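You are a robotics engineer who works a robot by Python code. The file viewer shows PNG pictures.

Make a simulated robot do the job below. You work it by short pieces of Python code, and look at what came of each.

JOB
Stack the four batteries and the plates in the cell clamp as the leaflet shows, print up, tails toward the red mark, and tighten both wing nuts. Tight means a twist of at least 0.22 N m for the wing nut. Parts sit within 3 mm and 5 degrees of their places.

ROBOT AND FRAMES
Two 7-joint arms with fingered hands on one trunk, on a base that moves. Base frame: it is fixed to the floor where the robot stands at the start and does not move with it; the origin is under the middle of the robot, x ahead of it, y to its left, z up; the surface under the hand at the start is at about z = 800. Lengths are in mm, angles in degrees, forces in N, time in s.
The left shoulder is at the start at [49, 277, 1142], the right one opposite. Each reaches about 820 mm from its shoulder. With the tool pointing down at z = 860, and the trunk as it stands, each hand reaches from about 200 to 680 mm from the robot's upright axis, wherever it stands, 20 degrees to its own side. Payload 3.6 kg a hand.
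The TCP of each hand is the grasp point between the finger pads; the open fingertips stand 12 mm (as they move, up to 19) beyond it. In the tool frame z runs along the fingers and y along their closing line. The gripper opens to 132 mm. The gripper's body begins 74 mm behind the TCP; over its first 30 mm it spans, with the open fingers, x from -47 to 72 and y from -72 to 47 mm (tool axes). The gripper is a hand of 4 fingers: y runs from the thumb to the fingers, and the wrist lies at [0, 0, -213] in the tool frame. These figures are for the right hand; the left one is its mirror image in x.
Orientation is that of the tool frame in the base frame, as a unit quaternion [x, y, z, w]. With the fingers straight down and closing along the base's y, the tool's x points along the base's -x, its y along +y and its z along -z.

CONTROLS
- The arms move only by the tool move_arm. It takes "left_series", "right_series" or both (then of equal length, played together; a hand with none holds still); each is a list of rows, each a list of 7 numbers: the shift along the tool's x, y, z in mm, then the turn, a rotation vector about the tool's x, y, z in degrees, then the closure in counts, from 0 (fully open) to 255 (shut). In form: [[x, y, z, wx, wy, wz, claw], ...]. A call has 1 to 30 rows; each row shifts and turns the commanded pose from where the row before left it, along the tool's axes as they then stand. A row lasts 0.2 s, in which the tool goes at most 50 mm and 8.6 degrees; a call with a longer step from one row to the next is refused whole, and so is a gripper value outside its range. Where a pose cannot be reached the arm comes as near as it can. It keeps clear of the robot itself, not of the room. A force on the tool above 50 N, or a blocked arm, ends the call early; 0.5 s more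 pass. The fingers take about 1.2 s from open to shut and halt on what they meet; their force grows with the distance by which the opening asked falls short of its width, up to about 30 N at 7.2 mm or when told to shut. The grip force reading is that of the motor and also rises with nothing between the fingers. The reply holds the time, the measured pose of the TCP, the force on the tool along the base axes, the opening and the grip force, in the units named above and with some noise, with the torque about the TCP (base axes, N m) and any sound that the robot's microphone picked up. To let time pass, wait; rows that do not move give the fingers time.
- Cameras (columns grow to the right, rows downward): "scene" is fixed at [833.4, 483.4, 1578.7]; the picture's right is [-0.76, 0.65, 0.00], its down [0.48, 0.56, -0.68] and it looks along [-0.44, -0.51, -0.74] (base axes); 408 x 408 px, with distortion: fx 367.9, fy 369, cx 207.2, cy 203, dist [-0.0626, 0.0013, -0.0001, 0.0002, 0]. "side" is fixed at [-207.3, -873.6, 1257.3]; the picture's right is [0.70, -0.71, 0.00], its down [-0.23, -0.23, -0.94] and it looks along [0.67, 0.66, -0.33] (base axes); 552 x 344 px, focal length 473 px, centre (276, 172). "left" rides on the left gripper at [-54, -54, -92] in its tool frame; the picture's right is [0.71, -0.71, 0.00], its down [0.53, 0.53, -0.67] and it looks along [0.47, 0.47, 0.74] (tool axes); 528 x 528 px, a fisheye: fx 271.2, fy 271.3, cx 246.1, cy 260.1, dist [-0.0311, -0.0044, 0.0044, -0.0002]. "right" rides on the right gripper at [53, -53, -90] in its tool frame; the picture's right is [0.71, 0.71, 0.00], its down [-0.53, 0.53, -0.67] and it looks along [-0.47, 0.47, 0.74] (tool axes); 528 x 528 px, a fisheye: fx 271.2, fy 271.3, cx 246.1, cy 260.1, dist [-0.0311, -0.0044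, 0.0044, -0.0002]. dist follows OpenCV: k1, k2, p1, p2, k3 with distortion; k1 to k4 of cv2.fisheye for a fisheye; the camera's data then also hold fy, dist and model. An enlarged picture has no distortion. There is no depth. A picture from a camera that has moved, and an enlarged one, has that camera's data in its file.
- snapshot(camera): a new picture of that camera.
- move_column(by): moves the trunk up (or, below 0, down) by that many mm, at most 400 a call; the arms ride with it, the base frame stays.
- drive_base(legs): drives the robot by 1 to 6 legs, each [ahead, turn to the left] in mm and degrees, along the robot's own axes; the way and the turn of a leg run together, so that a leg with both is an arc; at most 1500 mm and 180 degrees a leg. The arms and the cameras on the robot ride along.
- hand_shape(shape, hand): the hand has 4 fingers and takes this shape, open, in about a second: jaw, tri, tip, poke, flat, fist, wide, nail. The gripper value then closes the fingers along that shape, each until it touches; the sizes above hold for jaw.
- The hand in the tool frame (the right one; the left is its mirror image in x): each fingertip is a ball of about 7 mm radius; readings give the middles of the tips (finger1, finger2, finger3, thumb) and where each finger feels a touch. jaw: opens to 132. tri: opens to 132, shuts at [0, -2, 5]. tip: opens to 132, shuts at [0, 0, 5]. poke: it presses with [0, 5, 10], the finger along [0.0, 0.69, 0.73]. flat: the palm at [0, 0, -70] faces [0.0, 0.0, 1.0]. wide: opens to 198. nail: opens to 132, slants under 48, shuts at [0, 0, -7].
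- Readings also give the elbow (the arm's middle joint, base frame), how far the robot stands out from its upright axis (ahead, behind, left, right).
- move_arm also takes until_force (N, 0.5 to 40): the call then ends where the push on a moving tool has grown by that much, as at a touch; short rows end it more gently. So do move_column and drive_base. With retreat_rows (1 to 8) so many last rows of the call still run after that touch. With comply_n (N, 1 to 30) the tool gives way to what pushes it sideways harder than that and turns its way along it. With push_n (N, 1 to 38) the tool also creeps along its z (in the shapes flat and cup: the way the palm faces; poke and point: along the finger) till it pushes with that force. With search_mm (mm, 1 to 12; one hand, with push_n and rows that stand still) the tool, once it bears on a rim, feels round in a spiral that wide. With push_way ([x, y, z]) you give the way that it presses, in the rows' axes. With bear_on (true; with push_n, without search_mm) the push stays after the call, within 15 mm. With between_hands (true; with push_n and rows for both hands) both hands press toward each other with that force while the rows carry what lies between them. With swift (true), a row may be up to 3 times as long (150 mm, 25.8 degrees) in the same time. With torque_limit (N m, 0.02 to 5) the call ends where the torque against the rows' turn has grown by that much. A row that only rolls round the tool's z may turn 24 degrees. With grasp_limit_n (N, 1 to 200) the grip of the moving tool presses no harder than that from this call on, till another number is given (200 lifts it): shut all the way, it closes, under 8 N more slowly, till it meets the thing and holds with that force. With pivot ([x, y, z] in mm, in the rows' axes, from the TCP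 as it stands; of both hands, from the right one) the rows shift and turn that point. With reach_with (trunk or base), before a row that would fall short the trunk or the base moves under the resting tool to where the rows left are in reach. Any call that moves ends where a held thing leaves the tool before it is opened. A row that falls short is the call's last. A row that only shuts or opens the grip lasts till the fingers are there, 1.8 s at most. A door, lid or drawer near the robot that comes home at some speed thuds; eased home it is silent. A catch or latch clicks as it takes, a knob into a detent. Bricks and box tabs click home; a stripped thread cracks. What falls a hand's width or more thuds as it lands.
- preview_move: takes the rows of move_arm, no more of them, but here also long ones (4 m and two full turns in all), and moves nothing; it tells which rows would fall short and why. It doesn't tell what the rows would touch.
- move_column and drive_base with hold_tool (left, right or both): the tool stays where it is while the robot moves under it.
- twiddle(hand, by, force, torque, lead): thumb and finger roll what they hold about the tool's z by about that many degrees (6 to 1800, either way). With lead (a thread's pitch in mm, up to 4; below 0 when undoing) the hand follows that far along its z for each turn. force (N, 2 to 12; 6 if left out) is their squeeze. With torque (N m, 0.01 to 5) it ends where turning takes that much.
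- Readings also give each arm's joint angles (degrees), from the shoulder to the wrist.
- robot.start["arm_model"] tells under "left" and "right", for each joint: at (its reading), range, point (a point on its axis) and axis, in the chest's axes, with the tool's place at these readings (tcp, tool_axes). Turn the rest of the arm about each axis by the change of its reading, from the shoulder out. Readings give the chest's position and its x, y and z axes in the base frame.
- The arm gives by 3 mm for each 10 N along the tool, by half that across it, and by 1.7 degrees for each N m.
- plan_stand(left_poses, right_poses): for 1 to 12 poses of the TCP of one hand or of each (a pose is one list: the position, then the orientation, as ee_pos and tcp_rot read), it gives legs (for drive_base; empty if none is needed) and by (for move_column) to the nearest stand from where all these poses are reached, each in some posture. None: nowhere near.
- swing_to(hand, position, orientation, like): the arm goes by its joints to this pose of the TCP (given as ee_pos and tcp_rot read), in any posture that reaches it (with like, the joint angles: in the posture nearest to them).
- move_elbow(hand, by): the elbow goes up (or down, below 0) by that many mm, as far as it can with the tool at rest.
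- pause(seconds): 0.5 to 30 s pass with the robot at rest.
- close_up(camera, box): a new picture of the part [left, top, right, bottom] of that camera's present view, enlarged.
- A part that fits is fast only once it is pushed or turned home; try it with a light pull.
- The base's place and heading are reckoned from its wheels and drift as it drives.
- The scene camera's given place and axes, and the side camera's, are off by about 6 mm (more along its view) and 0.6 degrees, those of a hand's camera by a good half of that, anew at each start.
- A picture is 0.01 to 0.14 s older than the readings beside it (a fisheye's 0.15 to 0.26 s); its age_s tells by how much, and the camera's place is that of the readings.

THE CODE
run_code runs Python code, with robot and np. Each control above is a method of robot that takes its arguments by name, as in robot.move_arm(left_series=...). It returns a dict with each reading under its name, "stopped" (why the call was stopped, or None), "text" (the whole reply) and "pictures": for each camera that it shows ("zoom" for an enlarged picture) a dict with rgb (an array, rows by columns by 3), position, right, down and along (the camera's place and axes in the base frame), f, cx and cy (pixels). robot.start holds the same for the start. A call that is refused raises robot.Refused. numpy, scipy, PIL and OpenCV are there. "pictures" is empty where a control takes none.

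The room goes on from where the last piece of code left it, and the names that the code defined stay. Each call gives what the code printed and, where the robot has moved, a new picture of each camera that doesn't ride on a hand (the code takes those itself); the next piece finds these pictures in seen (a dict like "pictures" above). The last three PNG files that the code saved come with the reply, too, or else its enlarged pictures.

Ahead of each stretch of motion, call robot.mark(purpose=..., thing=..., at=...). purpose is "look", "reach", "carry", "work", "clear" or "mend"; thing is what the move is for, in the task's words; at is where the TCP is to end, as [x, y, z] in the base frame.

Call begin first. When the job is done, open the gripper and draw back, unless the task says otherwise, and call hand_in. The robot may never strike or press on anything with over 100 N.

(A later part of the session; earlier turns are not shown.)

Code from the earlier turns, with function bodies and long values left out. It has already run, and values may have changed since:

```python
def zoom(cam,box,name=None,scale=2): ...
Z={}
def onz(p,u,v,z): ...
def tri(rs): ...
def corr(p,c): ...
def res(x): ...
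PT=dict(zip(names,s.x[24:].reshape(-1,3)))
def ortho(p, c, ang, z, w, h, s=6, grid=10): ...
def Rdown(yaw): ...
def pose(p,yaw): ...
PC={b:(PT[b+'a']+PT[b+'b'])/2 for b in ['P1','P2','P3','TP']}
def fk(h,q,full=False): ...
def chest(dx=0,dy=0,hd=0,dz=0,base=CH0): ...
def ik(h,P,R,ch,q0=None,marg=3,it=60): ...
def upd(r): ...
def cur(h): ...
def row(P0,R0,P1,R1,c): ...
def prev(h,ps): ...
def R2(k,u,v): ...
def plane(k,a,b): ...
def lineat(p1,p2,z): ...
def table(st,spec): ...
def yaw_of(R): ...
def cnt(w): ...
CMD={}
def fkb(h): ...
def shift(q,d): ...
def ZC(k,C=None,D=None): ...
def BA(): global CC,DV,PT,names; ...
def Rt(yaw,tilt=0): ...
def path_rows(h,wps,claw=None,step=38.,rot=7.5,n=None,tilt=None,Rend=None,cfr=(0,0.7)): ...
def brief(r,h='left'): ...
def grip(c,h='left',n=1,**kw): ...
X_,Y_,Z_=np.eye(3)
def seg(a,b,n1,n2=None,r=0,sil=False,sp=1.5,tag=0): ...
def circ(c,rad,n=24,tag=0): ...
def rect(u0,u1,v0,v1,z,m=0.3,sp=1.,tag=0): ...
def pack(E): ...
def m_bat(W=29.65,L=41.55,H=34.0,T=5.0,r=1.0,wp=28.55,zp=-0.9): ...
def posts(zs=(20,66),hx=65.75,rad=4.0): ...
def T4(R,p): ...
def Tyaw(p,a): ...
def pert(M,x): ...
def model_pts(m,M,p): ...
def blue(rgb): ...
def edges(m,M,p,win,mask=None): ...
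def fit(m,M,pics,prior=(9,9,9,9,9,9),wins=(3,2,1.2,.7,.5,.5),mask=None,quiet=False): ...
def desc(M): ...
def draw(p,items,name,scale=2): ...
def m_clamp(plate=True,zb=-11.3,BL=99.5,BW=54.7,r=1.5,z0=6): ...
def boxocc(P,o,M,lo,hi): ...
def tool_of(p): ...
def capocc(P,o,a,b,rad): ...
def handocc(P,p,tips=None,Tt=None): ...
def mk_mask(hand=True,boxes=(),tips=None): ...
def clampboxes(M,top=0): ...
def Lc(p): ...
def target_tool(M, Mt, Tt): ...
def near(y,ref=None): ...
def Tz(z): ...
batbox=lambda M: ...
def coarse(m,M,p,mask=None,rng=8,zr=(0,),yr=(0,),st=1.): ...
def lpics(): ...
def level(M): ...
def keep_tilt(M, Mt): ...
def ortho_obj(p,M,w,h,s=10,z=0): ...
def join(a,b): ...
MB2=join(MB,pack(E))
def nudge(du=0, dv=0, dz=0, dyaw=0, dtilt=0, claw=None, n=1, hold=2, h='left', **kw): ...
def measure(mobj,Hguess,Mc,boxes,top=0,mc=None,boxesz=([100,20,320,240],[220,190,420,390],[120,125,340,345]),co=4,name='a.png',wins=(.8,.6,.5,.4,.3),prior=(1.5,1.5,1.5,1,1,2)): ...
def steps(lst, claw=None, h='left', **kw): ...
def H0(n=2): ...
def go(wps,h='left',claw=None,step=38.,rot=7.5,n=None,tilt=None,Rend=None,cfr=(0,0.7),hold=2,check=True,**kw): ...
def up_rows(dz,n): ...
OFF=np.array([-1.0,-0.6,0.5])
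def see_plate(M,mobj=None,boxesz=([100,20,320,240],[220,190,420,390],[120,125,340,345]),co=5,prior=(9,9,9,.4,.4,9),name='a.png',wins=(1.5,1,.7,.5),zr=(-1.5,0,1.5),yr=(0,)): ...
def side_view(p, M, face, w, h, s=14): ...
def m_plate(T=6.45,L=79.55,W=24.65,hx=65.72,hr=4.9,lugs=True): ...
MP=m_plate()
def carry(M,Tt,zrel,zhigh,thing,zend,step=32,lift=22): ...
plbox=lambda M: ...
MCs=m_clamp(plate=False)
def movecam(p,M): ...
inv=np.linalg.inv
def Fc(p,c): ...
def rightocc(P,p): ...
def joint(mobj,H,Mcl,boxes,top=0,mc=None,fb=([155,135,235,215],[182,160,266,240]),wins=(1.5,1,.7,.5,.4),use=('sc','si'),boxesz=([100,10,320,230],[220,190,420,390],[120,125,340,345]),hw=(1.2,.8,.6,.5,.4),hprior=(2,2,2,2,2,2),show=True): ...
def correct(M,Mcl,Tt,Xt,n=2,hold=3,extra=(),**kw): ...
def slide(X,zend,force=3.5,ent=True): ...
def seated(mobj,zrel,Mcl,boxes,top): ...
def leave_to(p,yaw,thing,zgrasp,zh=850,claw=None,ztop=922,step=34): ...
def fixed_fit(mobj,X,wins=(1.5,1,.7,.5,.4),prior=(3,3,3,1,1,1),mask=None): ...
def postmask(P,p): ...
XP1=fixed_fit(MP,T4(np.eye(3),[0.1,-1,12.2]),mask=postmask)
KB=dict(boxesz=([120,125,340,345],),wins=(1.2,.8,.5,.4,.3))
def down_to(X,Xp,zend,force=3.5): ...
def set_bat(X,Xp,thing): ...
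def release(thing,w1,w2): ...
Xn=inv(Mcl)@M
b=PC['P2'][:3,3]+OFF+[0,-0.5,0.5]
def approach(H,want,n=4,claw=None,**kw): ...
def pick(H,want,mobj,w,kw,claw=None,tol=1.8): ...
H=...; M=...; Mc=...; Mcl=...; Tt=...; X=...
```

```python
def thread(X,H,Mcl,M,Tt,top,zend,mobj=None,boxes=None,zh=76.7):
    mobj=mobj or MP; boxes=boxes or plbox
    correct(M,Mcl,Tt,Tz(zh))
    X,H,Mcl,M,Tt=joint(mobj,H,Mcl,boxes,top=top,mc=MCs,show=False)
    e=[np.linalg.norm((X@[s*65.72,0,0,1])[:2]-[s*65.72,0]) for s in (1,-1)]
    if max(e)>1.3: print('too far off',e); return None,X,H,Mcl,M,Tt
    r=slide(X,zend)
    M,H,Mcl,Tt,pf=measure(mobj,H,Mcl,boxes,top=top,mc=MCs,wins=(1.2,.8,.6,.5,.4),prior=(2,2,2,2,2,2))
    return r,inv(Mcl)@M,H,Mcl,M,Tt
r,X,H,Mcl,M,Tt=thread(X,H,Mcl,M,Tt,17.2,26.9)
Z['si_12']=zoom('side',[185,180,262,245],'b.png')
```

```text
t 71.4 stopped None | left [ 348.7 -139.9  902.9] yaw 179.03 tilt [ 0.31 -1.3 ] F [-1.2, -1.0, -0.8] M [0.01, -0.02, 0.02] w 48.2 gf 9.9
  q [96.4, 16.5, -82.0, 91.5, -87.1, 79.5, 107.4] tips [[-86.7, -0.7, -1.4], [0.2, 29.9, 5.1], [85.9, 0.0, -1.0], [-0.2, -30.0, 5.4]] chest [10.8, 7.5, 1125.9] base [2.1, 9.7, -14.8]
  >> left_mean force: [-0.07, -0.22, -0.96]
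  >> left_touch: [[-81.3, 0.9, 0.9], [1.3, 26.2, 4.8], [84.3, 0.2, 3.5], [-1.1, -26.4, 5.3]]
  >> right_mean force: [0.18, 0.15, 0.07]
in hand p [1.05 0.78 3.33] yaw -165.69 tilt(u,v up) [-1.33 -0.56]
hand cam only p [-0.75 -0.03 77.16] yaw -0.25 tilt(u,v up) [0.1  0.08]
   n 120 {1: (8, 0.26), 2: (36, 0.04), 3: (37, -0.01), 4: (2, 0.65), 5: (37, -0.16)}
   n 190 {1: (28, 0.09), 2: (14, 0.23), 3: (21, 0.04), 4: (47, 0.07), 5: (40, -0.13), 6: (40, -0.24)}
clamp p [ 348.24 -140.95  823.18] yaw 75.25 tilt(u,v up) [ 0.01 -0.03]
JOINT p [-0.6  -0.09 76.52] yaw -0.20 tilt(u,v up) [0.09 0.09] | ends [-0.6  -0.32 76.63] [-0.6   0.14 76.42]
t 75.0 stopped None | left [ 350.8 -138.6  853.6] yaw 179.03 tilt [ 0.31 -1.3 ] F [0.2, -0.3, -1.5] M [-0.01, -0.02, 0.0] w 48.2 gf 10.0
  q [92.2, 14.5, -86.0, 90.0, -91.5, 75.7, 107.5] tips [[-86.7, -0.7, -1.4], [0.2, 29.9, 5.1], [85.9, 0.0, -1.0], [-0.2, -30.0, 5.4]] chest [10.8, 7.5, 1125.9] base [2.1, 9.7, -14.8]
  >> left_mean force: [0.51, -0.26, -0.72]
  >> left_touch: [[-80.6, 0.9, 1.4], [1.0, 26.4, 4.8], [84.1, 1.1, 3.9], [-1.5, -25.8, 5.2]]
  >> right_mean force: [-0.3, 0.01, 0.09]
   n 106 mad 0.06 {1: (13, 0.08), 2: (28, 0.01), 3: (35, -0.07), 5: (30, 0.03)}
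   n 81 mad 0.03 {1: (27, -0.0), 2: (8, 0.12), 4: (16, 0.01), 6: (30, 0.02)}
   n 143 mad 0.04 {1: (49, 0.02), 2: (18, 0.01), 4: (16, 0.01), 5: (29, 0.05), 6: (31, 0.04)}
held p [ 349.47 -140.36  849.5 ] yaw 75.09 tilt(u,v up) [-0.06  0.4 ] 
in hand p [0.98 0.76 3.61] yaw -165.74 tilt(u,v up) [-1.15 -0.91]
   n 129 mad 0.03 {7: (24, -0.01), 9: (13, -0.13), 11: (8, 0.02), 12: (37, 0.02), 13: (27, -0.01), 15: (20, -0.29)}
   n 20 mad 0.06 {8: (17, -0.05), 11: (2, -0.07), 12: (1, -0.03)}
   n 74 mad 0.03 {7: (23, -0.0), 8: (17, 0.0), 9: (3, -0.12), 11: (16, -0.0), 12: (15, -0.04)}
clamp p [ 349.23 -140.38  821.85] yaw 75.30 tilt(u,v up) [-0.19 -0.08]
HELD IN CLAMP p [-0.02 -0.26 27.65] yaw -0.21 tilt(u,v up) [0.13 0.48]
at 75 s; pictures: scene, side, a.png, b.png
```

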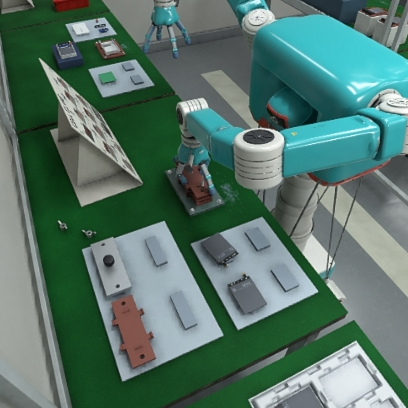

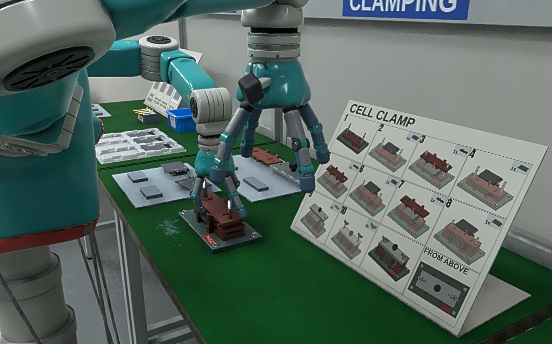

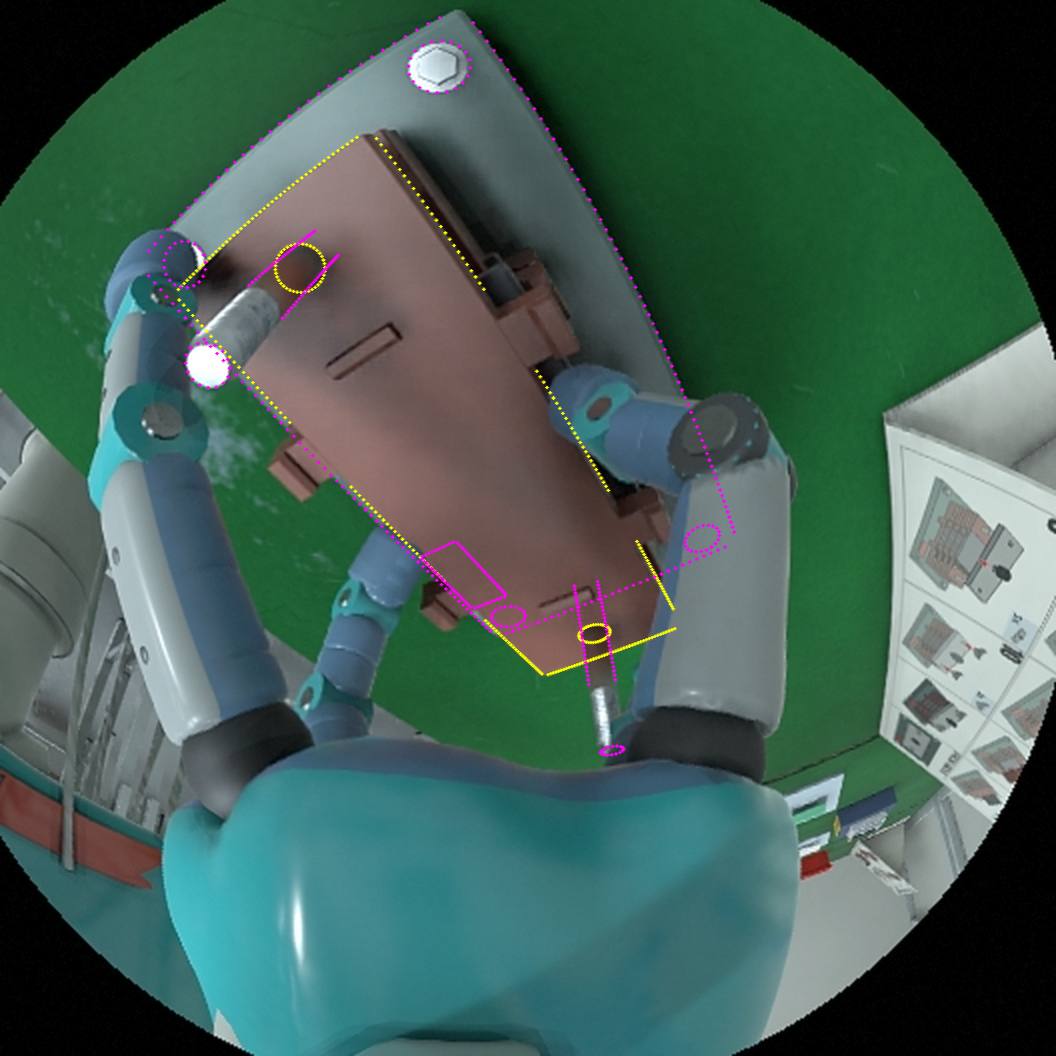

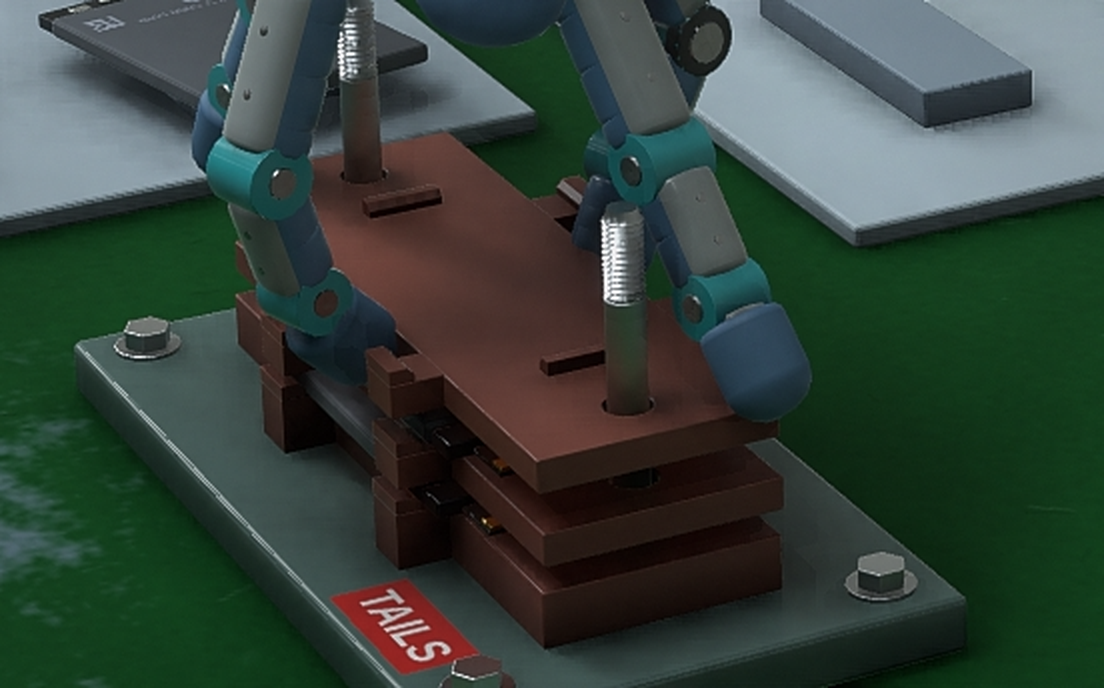

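```python
release('second plate',54,74)
M,H,Mcl,Tt,pf=seated(MP,24.3,Mcl,plbox,17.2)
b1=(PT['B1bl']+PT['B1br']+PT['B1hl']+PT['B1hr'])/4
MB1=fit(MB2,Tyaw(np.r_[b1[:2],819.7],266.9),[ZC('sc_b6'),ZC('si_b6')],prior=(9,9,9,.3,.3,9),wins=(1.5,1,.7,.5,.4)); print(desc(MB1))
b3=(PT['B3bl']+PT['B3br']+PT['B3hl']+PT['B3hr'])/4
MB3=fit(MB2,Tyaw(np.r_[b3[:2],819.7],75.1),[ZC('sc_b6'),ZC('si_b6')],prior=(9,9,9,.3,.3,9),wins=(1.5,1,.7,.5,.4)); print(desc(MB3))
```

```text
t 76.7 stopped None | left [ 350.9 -138.5  854. ] yaw 179.03 tilt [ 0.31 -1.3 ] F [-0.2, 0.3, -0.4] M [0.0, 0.01, 0.0] w 73.5 gf 0.1
  q [92.3, 14.5, -86.0, 90.0, -91.5, 75.7, 107.5] tips [[-95.1, 0.2, -9.1], [0.4, 42.5, 5.5], [93.6, 0.8, -7.3], [0.0, -43.9, 5.0]] chest [10.8, 7.5, 1125.9] base [2.1, 9.7, -14.8]
  >> left_mean force: [0.09, -0.01, -0.13]
  >> right_mean force: [-0.09, -0.12, -0.14]
   n 149 mad 0.06 {1: (23, 0.06), 2: (50, 0.0), 3: (47, -0.1), 5: (29, 0.1)}
   n 121 mad 0.06 {1: (28, 0.02), 2: (39, 0.04), 4: (24, 0.02), 6: (30, 0.01)}
   n 190 mad 0.05 {1: (64, 0.01), 2: (48, 0.02), 4: (24, 0.0), 5: (24, 0.06), 6: (30, 0.03)}
held p [ 349.87 -140.42  846.28] yaw 75.49 tilt(u,v up) [0.05 0.56] 
in hand p [1.06 0.4  7.22] yaw -166.13 tilt(u,v up) [-1.26 -1.06]
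   n 175 mad 0.06 {2: (23, -0.24), 7: (27, -0.0), 9: (15, -0.19), 11: (15, -0.01), 12: (32, 0.04), 13: (31, -0.01), 15: (32, -0.25)}
   n 57 mad 0.13 {2: (21, -0.39), 8: (28, -0.03), 11: (4, -0.03), 14: (1, -0.34), 15: (3, -0.13)}
   n 121 mad 0.04 {2: (23, -0.39), 7: (27, 0.02), 8: (28, -0.04), 9: (4, -0.07), 11: (26, -0.01), 12: (10, -0.04), 14: (1, -0.33), 15: (2, -0.29)}
clamp p [ 349.15 -140.42  821.92] yaw 75.32 tilt(u,v up) [-0.18 -0.16]
HELD IN CLAMP p [ 0.1  -0.76 24.36] yaw 0.18 tilt(u,v up) [0.22 0.72]
   n 237 mad 0.18 {1: (38, 0.06), 2: (46, 0.01), 3: (33, -0.01), 5: (7, -0.22), 20: (113, 0.0)}
   n 258 mad 0.14 {1: (32, -0.02), 2: (46, -0.07), 3: (32, -0.1), 4: (24, -0.44), 6: (30, 0.09), 20: (94, -0.02)}
p [444.72  83.53 819.68] yaw -93.02 tilt(u,v up) [ 0.08 -0.06]
   n 299 mad 0.16 {1: (46, 0.11), 2: (37, 0.14), 3: (35, -1.02), 4: (27, 0.07), 5: (7, -0.08), 6: (30, -0.11), 20: (117, -0.03)}
   n 105 mad 0.56 {2: (11, 0.1), 5: (7, -0.26), 20: (87, -0.1)}
p [482.33 222.71 818.43] yaw 75.02 tilt(u,v up) [0.13 0.27]
at 77 s; pictures: scene, side, a.png
```

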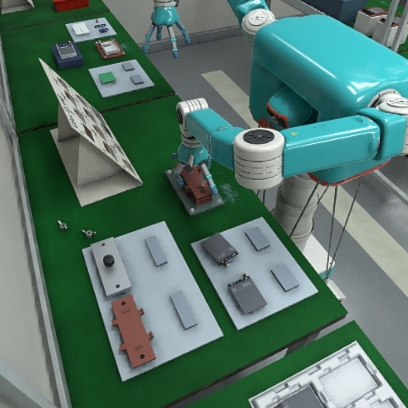

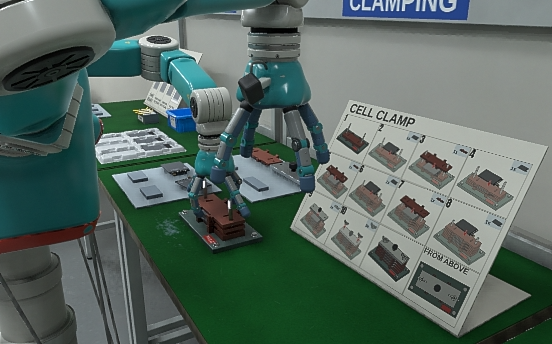

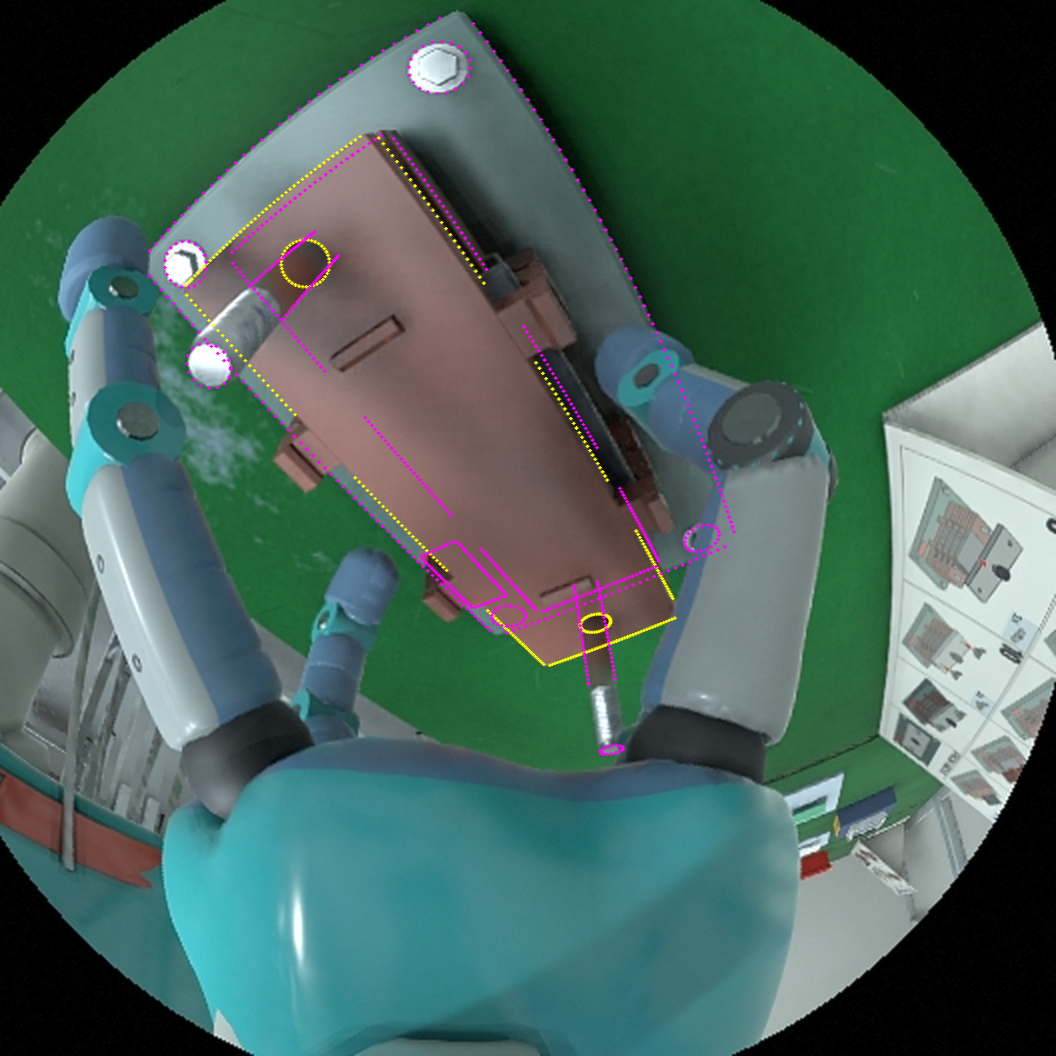

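```python
b=MB1[:3,3]+OFF+[0,0,.5]; P,R=cur('left'); y0=near(yaw_of(R)); CMD['left']['yaw']=y0
robot.mark(purpose='reach',thing='third battery',at=[b[0],b[1],823])
e=b-P; e[2]=0
go([((P[0],P[1],875),y0),((P[0],P[1],903),y0),(np.r_[(P+e*.1)[:2],920],y0-12),(np.r_[(P+e*.8)[:2],912],62),(np.r_[(P+e*.97)[:2],872],24),((b[0],b[1],850),14.0)],tilt=0,step=34,rot=8.2,claw=cnt(76),cfr=(.3,.8),hold=3)
M,H,Tt=see_plate(Tyaw(b,-93.02),MB2,co=9,prior=(9,9,9,1,1,9),boxesz=([120,110,340,330],),wins=(1.2,.8,.5,.4,.3))
XP2=fixed_fit(MP,T4(np.eye(3),[0.1,-.7,24.3]),mask=postmask)
```

```text
t 82.1 stopped None | left [441.2  82.6 848.7] yaw 14.13 tilt [-0.3 -0.2] F [0.2, 0.3, 0.9] M [-0.02, 0.03, 0.0] w 74.2 gf 0.1
  q [79.9, 54.1, -84.0, 113.6, -95.1, 75.7, -74.9] tips [[-96.6, 0.4, -9.7], [-0.4, 44.8, 5.5], [97.4, 0.1, -9.3], [0.0, -43.9, 5.0]] chest [12.1, 7.5, 1123.3] base [2.1, 9.7, -14.8]
  >> left_mean force: [0.4, 0.14, -0.01]
  >> right_mean force: [0.25, -0.01, -0.01]
   n 316 mad 0.04 {1: (46, 0.06), 2: (46, -0.03), 3: (34, 0.01), 4: (27, -0.04), 5: (7, -0.06), 6: (36, 0.05), 20: (120, -0.01)}
part p [446.33  81.01 820.54] yaw -92.93 tilt(u,v up) [0.37 0.24] 
in tool p [-0.3   3.91 27.97] yaw -162.78 tilt(u,v up) [-0.11 -0.41] 
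tool [442.56  80.45 848.52]
   n 254 mad 0.25 {1: (67, 0.18), 2: (62, 0.3), 3: (38, 0.25), 4: (37, 0.26), 5: (25, 0.06), 6: (25, -0.03)}
   n 273 mad 0.11 {1: (74, 0.08), 2: (62, 0.03), 3: (37, 0.12), 4: (47, 0.28), 5: (27, -0.09), 6: (26, -0.1)}
FIXED p [ 0.06 -0.49 24.16] yaw 0.24 tilt(u,v up) [ 0.   -0.33]
at 82 s; pictures: scene, side, a.png, b.png, c.png
```

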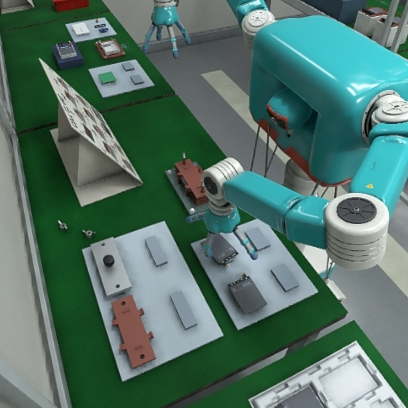

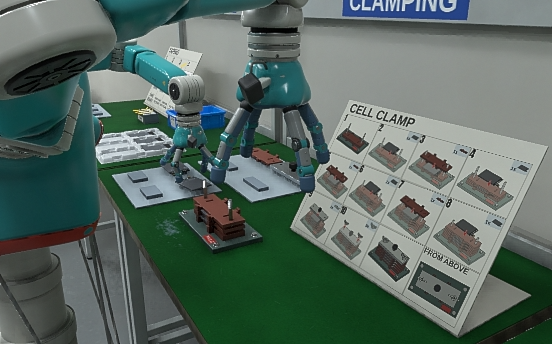

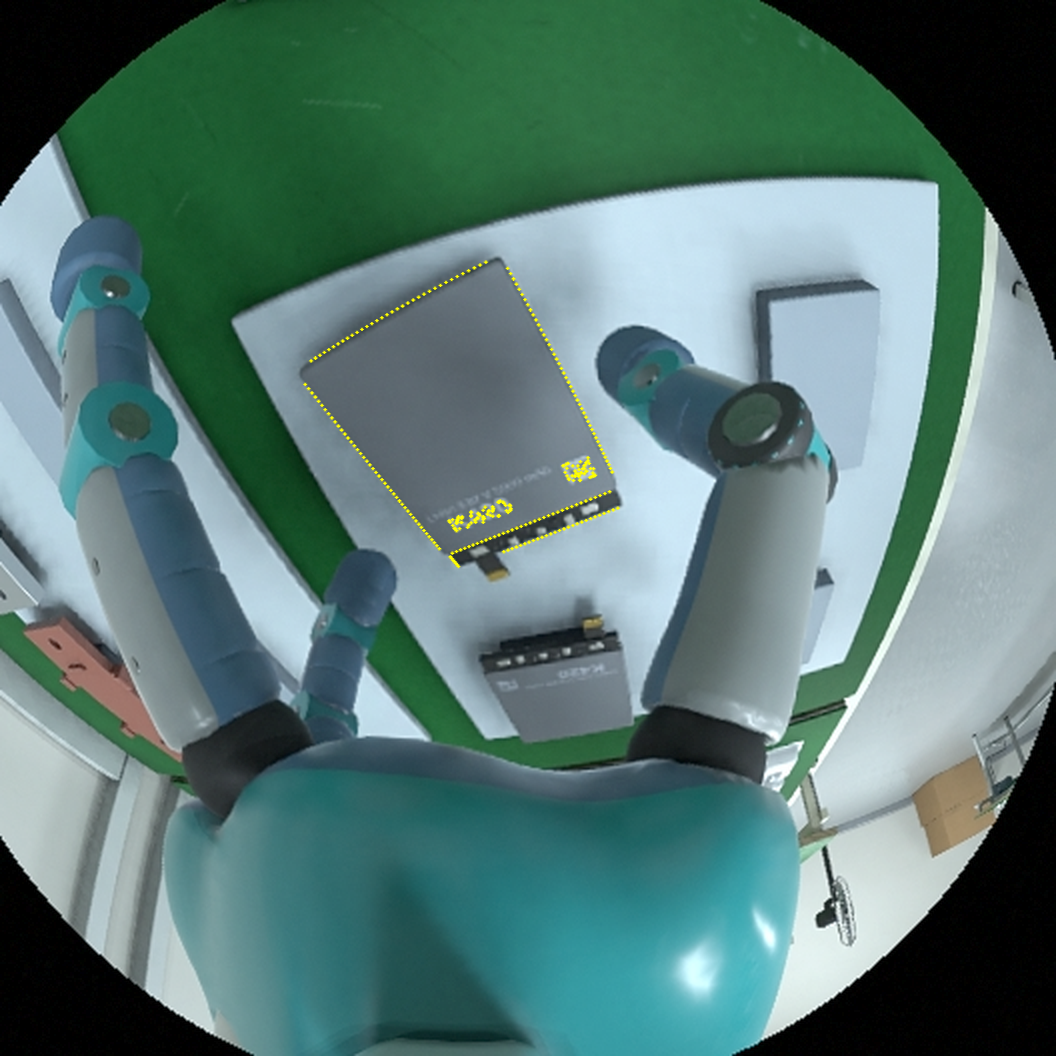

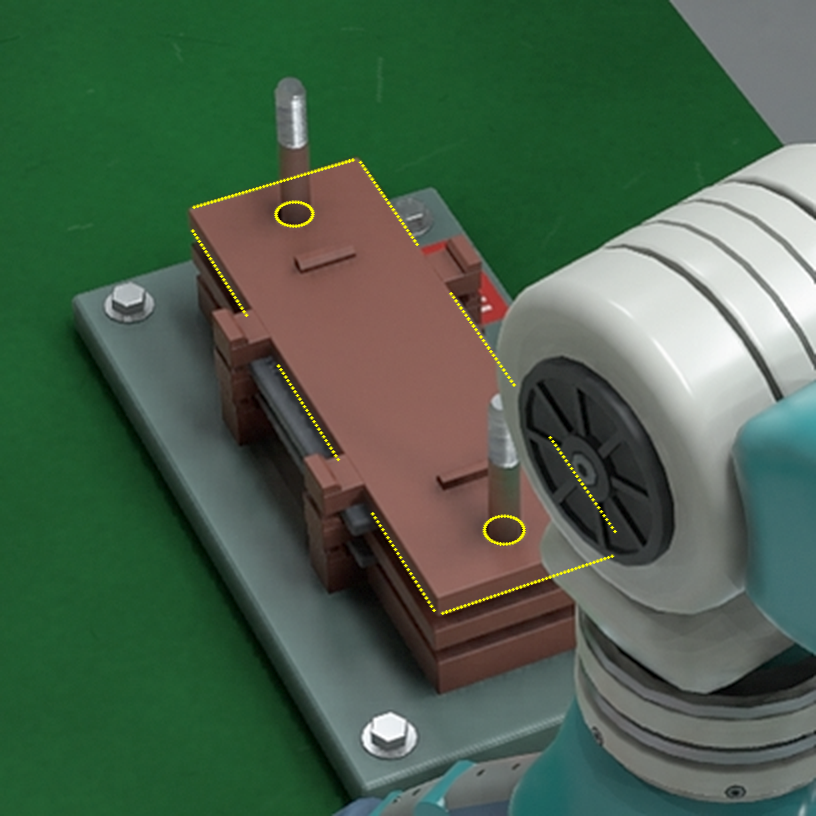

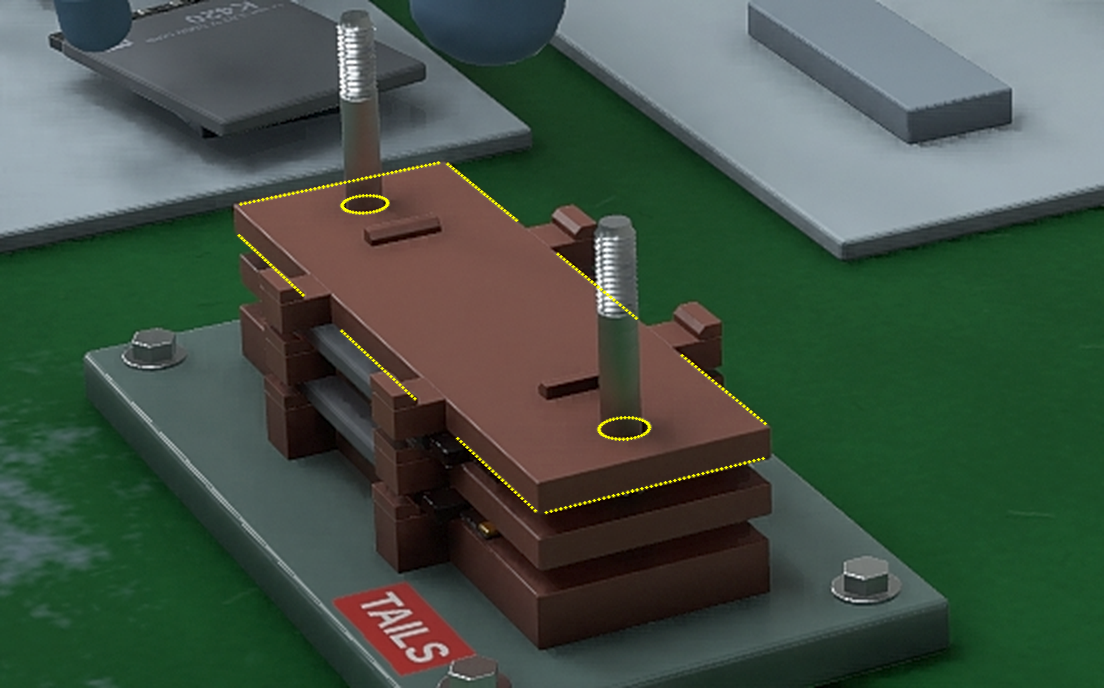

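```python
def carry(M,Tt,zrel,zhigh,thing,zend,step=32,lift=22,rot=8.2,yref=178):
    Pt,Rtg=target_tool(M,keep_tilt(M,level(Mc)@Tz(zrel)),Tt); P,R=cur('left'); y0=near(yaw_of(R)); y=near(yaw_of(Rtg),yref); CMD['left']['yaw']=y0
    robot.mark(purpose='carry',thing=thing,at=[Pt[0],Pt[1],zend])
    d=Pt-P; d[2]=0; L=np.linalg.norm(d); e=d/L
    w=[(P+Z_*lift,y0),(np.r_[(P+e*min(70,L*.25))[:2],zhigh],y0+(y-y0)*.35),(np.r_[(Pt-e*25)[:2],zhigh],y0+(y-y0)*.95),(Pt,y)]
    return go(w,step=step,hold=3,Rend=Rtg,rot=rot)
M,H,Tt=pick(H,np.array([0.4,0.5,2.9]),MB2,53,KB,claw=cnt(76))
if abs(H[2,3]-2.6)<1.3 and abs(np.degrees(H[2,0]))<2:
    Mc=Tyaw([348.5,-140.4,823.0],75.0)
    carry(M,Tt,81,918,'third battery',855)
    X,H,Mcl,M,Tt=joint(MB2,H,Mc,batbox,top=24.3,hw=(1.2,.8,.5,.4,.3),hprior=(1.5,1.5,1.5,1,1,2),mc=MCs)
```

```text
t 83.8 stopped None | left [445.2  83.  824.5] yaw 14.13 tilt [-0.3 -0.2] F [-0.4, 0.7, 0.4] M [0.01, 0.02, 0.01] w 74.2 gf 0.1
  q [77.6, 52.7, -85.3, 111.5, -97.7, 73.9, -75.6] tips [[-96.6, 0.4, -9.7], [-0.4, 44.8, 5.5], [97.4, 0.1, -9.3], [0.0, -43.9, 5.0]] chest [12.1, 7.5, 1123.3] base [2.1, 9.7, -14.8]
  >> left_mean force: [-0.06, 0.22, -0.48]
  >> right_mean force: [0.14, 0.03, 0.14]
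   n 317 mad 0.05 {1: (46, 0.04), 2: (46, -0.04), 3: (35, 0.01), 4: (27, -0.12), 5: (7, -0.08), 6: (36, 0.04), 20: (120, -0.0)}
part p [445.72  81.54 819.62] yaw -93.00 tilt(u,v up) [0.29 0.22] 
in tool p [-0.31  0.57  4.02] yaw -162.69 tilt(u,v up) [-0.06 -0.42] 
tool [445.1   81.71 823.64]
t 85.7 stopped None | left [445.2  82.9 824.5] yaw 14.13 tilt [-0.3 -0.2] F [0.1, -0.2, -0.8] M [0.0, 0.01, 0.0] w 57.6 gf 9.8
  q [77.6, 52.7, -85.2, 111.5, -97.7, 73.9, -75.6] tips [[-86.2, -0.3, -0.6], [0.4, 35.1, 5.9], [78.3, 0.0, 1.1], [-0.2, -36.0, 5.1]] chest [12.1, 7.5, 1123.3] base [2.1, 9.7, -14.8]
  >> left_mean force: [-0.07, -0.02, 0.08]
  >> left_touch: [-, [0.9, 30.9, 4.9], -, [-0.5, -32.7, 5.1]]
  >> right_mean force: [0.06, -0.3, -0.07]
   n 280 mad 0.04 {1: (27, -0.0), 2: (29, -0.07), 3: (35, 0.01), 4: (26, -0.14), 5: (7, -0.04), 6: (36, 0.04), 20: (120, -0.0)}
part p [445.33  81.64 819.42] yaw -90.13 tilt(u,v up) [0.16 0.07] 
in tool p [-0.09  0.24  4.3 ] yaw -165.57 tilt(u,v up) [ 0.06 -0.29] 
tool [445.09  81.69 823.72]
at 86 s; pictures: scene, side, a.png
```

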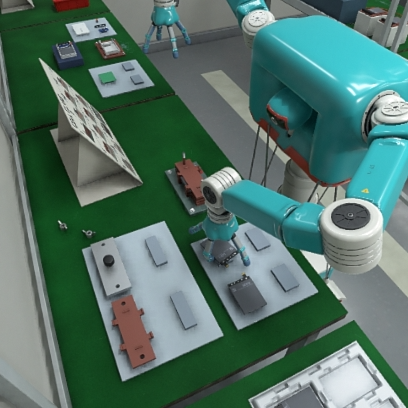

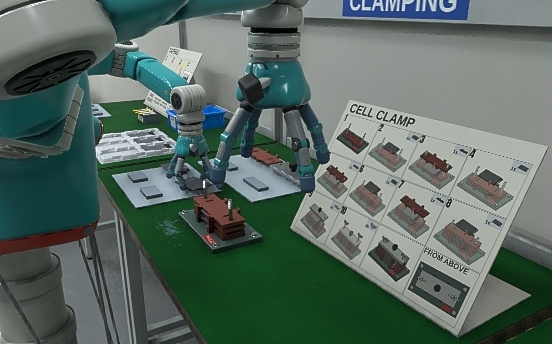

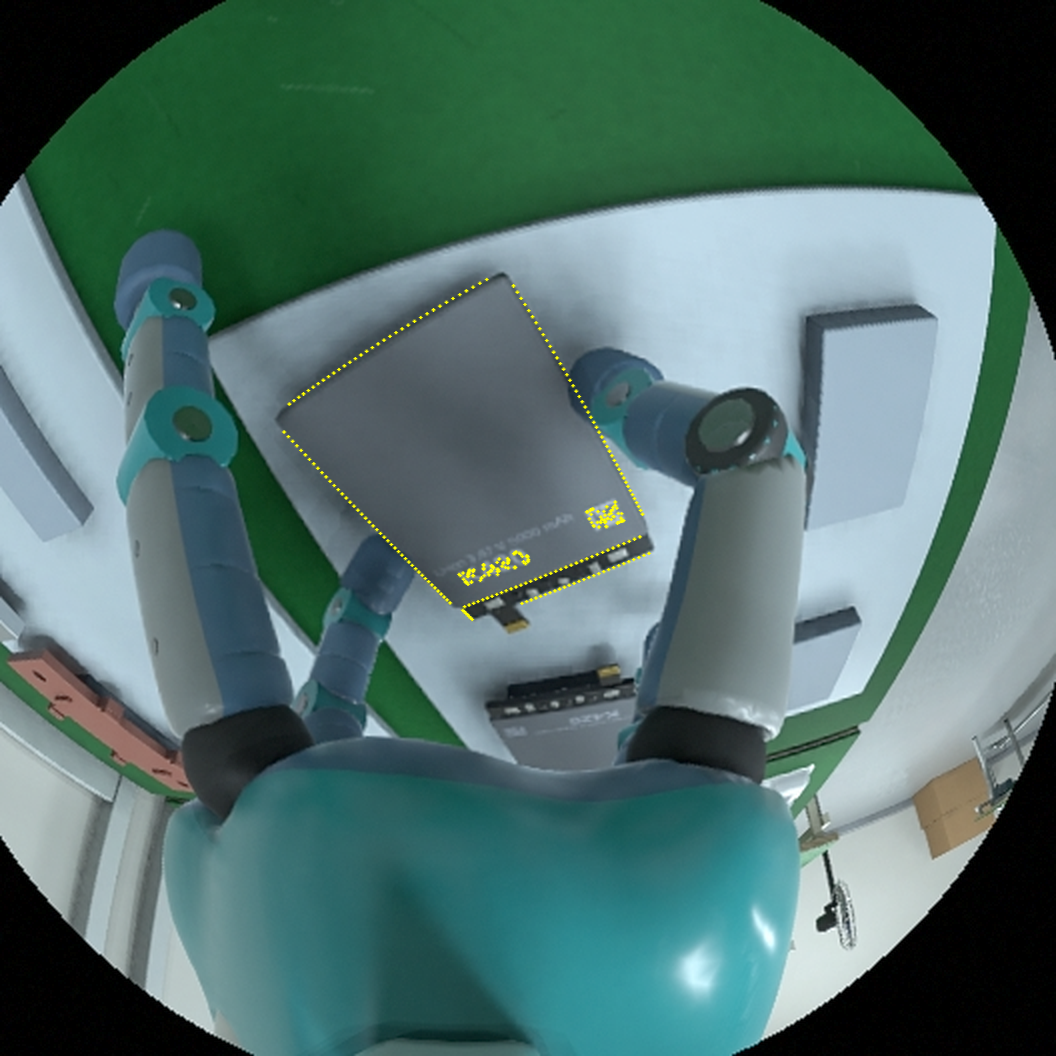

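```python
Mc=Tyaw([348.5,-140.4,823.0],75.0)
carry(M,Tt,80,918,'third battery',855)
X,H,Mcl,M,Tt=joint(MB2,H,Mc,batbox,top=24.3,hw=(1.2,.8,.5,.4,.3),hprior=(1.5,1.5,1.5,1,1,2),mc=MCs)
```

```text
t 91.0 stopped None | left [ 350.1 -139.5  906.5] yaw 179.19 tilt [0.65 0.16] F [0.6, 0.3, -0.7] M [-0.02, -0.01, 0.01] w 57.4 gf 9.3
  q [96.5, 15.7, -81.1, 90.6, -87.0, 81.8, 107.5] tips [[-84.8, -0.2, -0.6], [0.4, 35.1, 5.9], [75.4, 0.5, 2.9], [-0.2, -36.0, 5.1]] chest [10.7, 7.1, 1124.3] base [2.1, 9.7, -14.8]
  >> left_mean force: [-0.22, 0.02, -0.77]
  >> left_touch: [-, [1.0, 31.4, 5.5], -, [-0.2, -30.9, 5.1]]
  >> right_mean force: [0.17, -0.16, -0.24]
in hand p [-0.17  0.08  4.26] yaw -165.84 tilt(u,v up) [ 0.48 -0.49]
hand cam only p [ 0.29  0.48 79.63] yaw 0.04 tilt(u,v up) [-0.07 -0.02]
   n 61 {1: (8, 0.13), 2: (13, -0.06), 3: (32, 0.03), 20: (8, -0.18)}
   n 134 {1: (9, 0.01), 2: (7, 0.01), 3: (10, -0.59), 20: (108, 0.03)}
clamp p [ 349.32 -140.01  822.5 ] yaw 75.01 tilt(u,v up) [ 0.18 -0.18]
JOINT p [ 0.65  0.18 79.81] yaw 0.08 tilt(u,v up) [-0.3   0.14] | ends [ 0.65  0.26 79.47] [ 0.65  0.09 80.15]
at 91 s; pictures: scene, side, a.png, b.png, c.png
```

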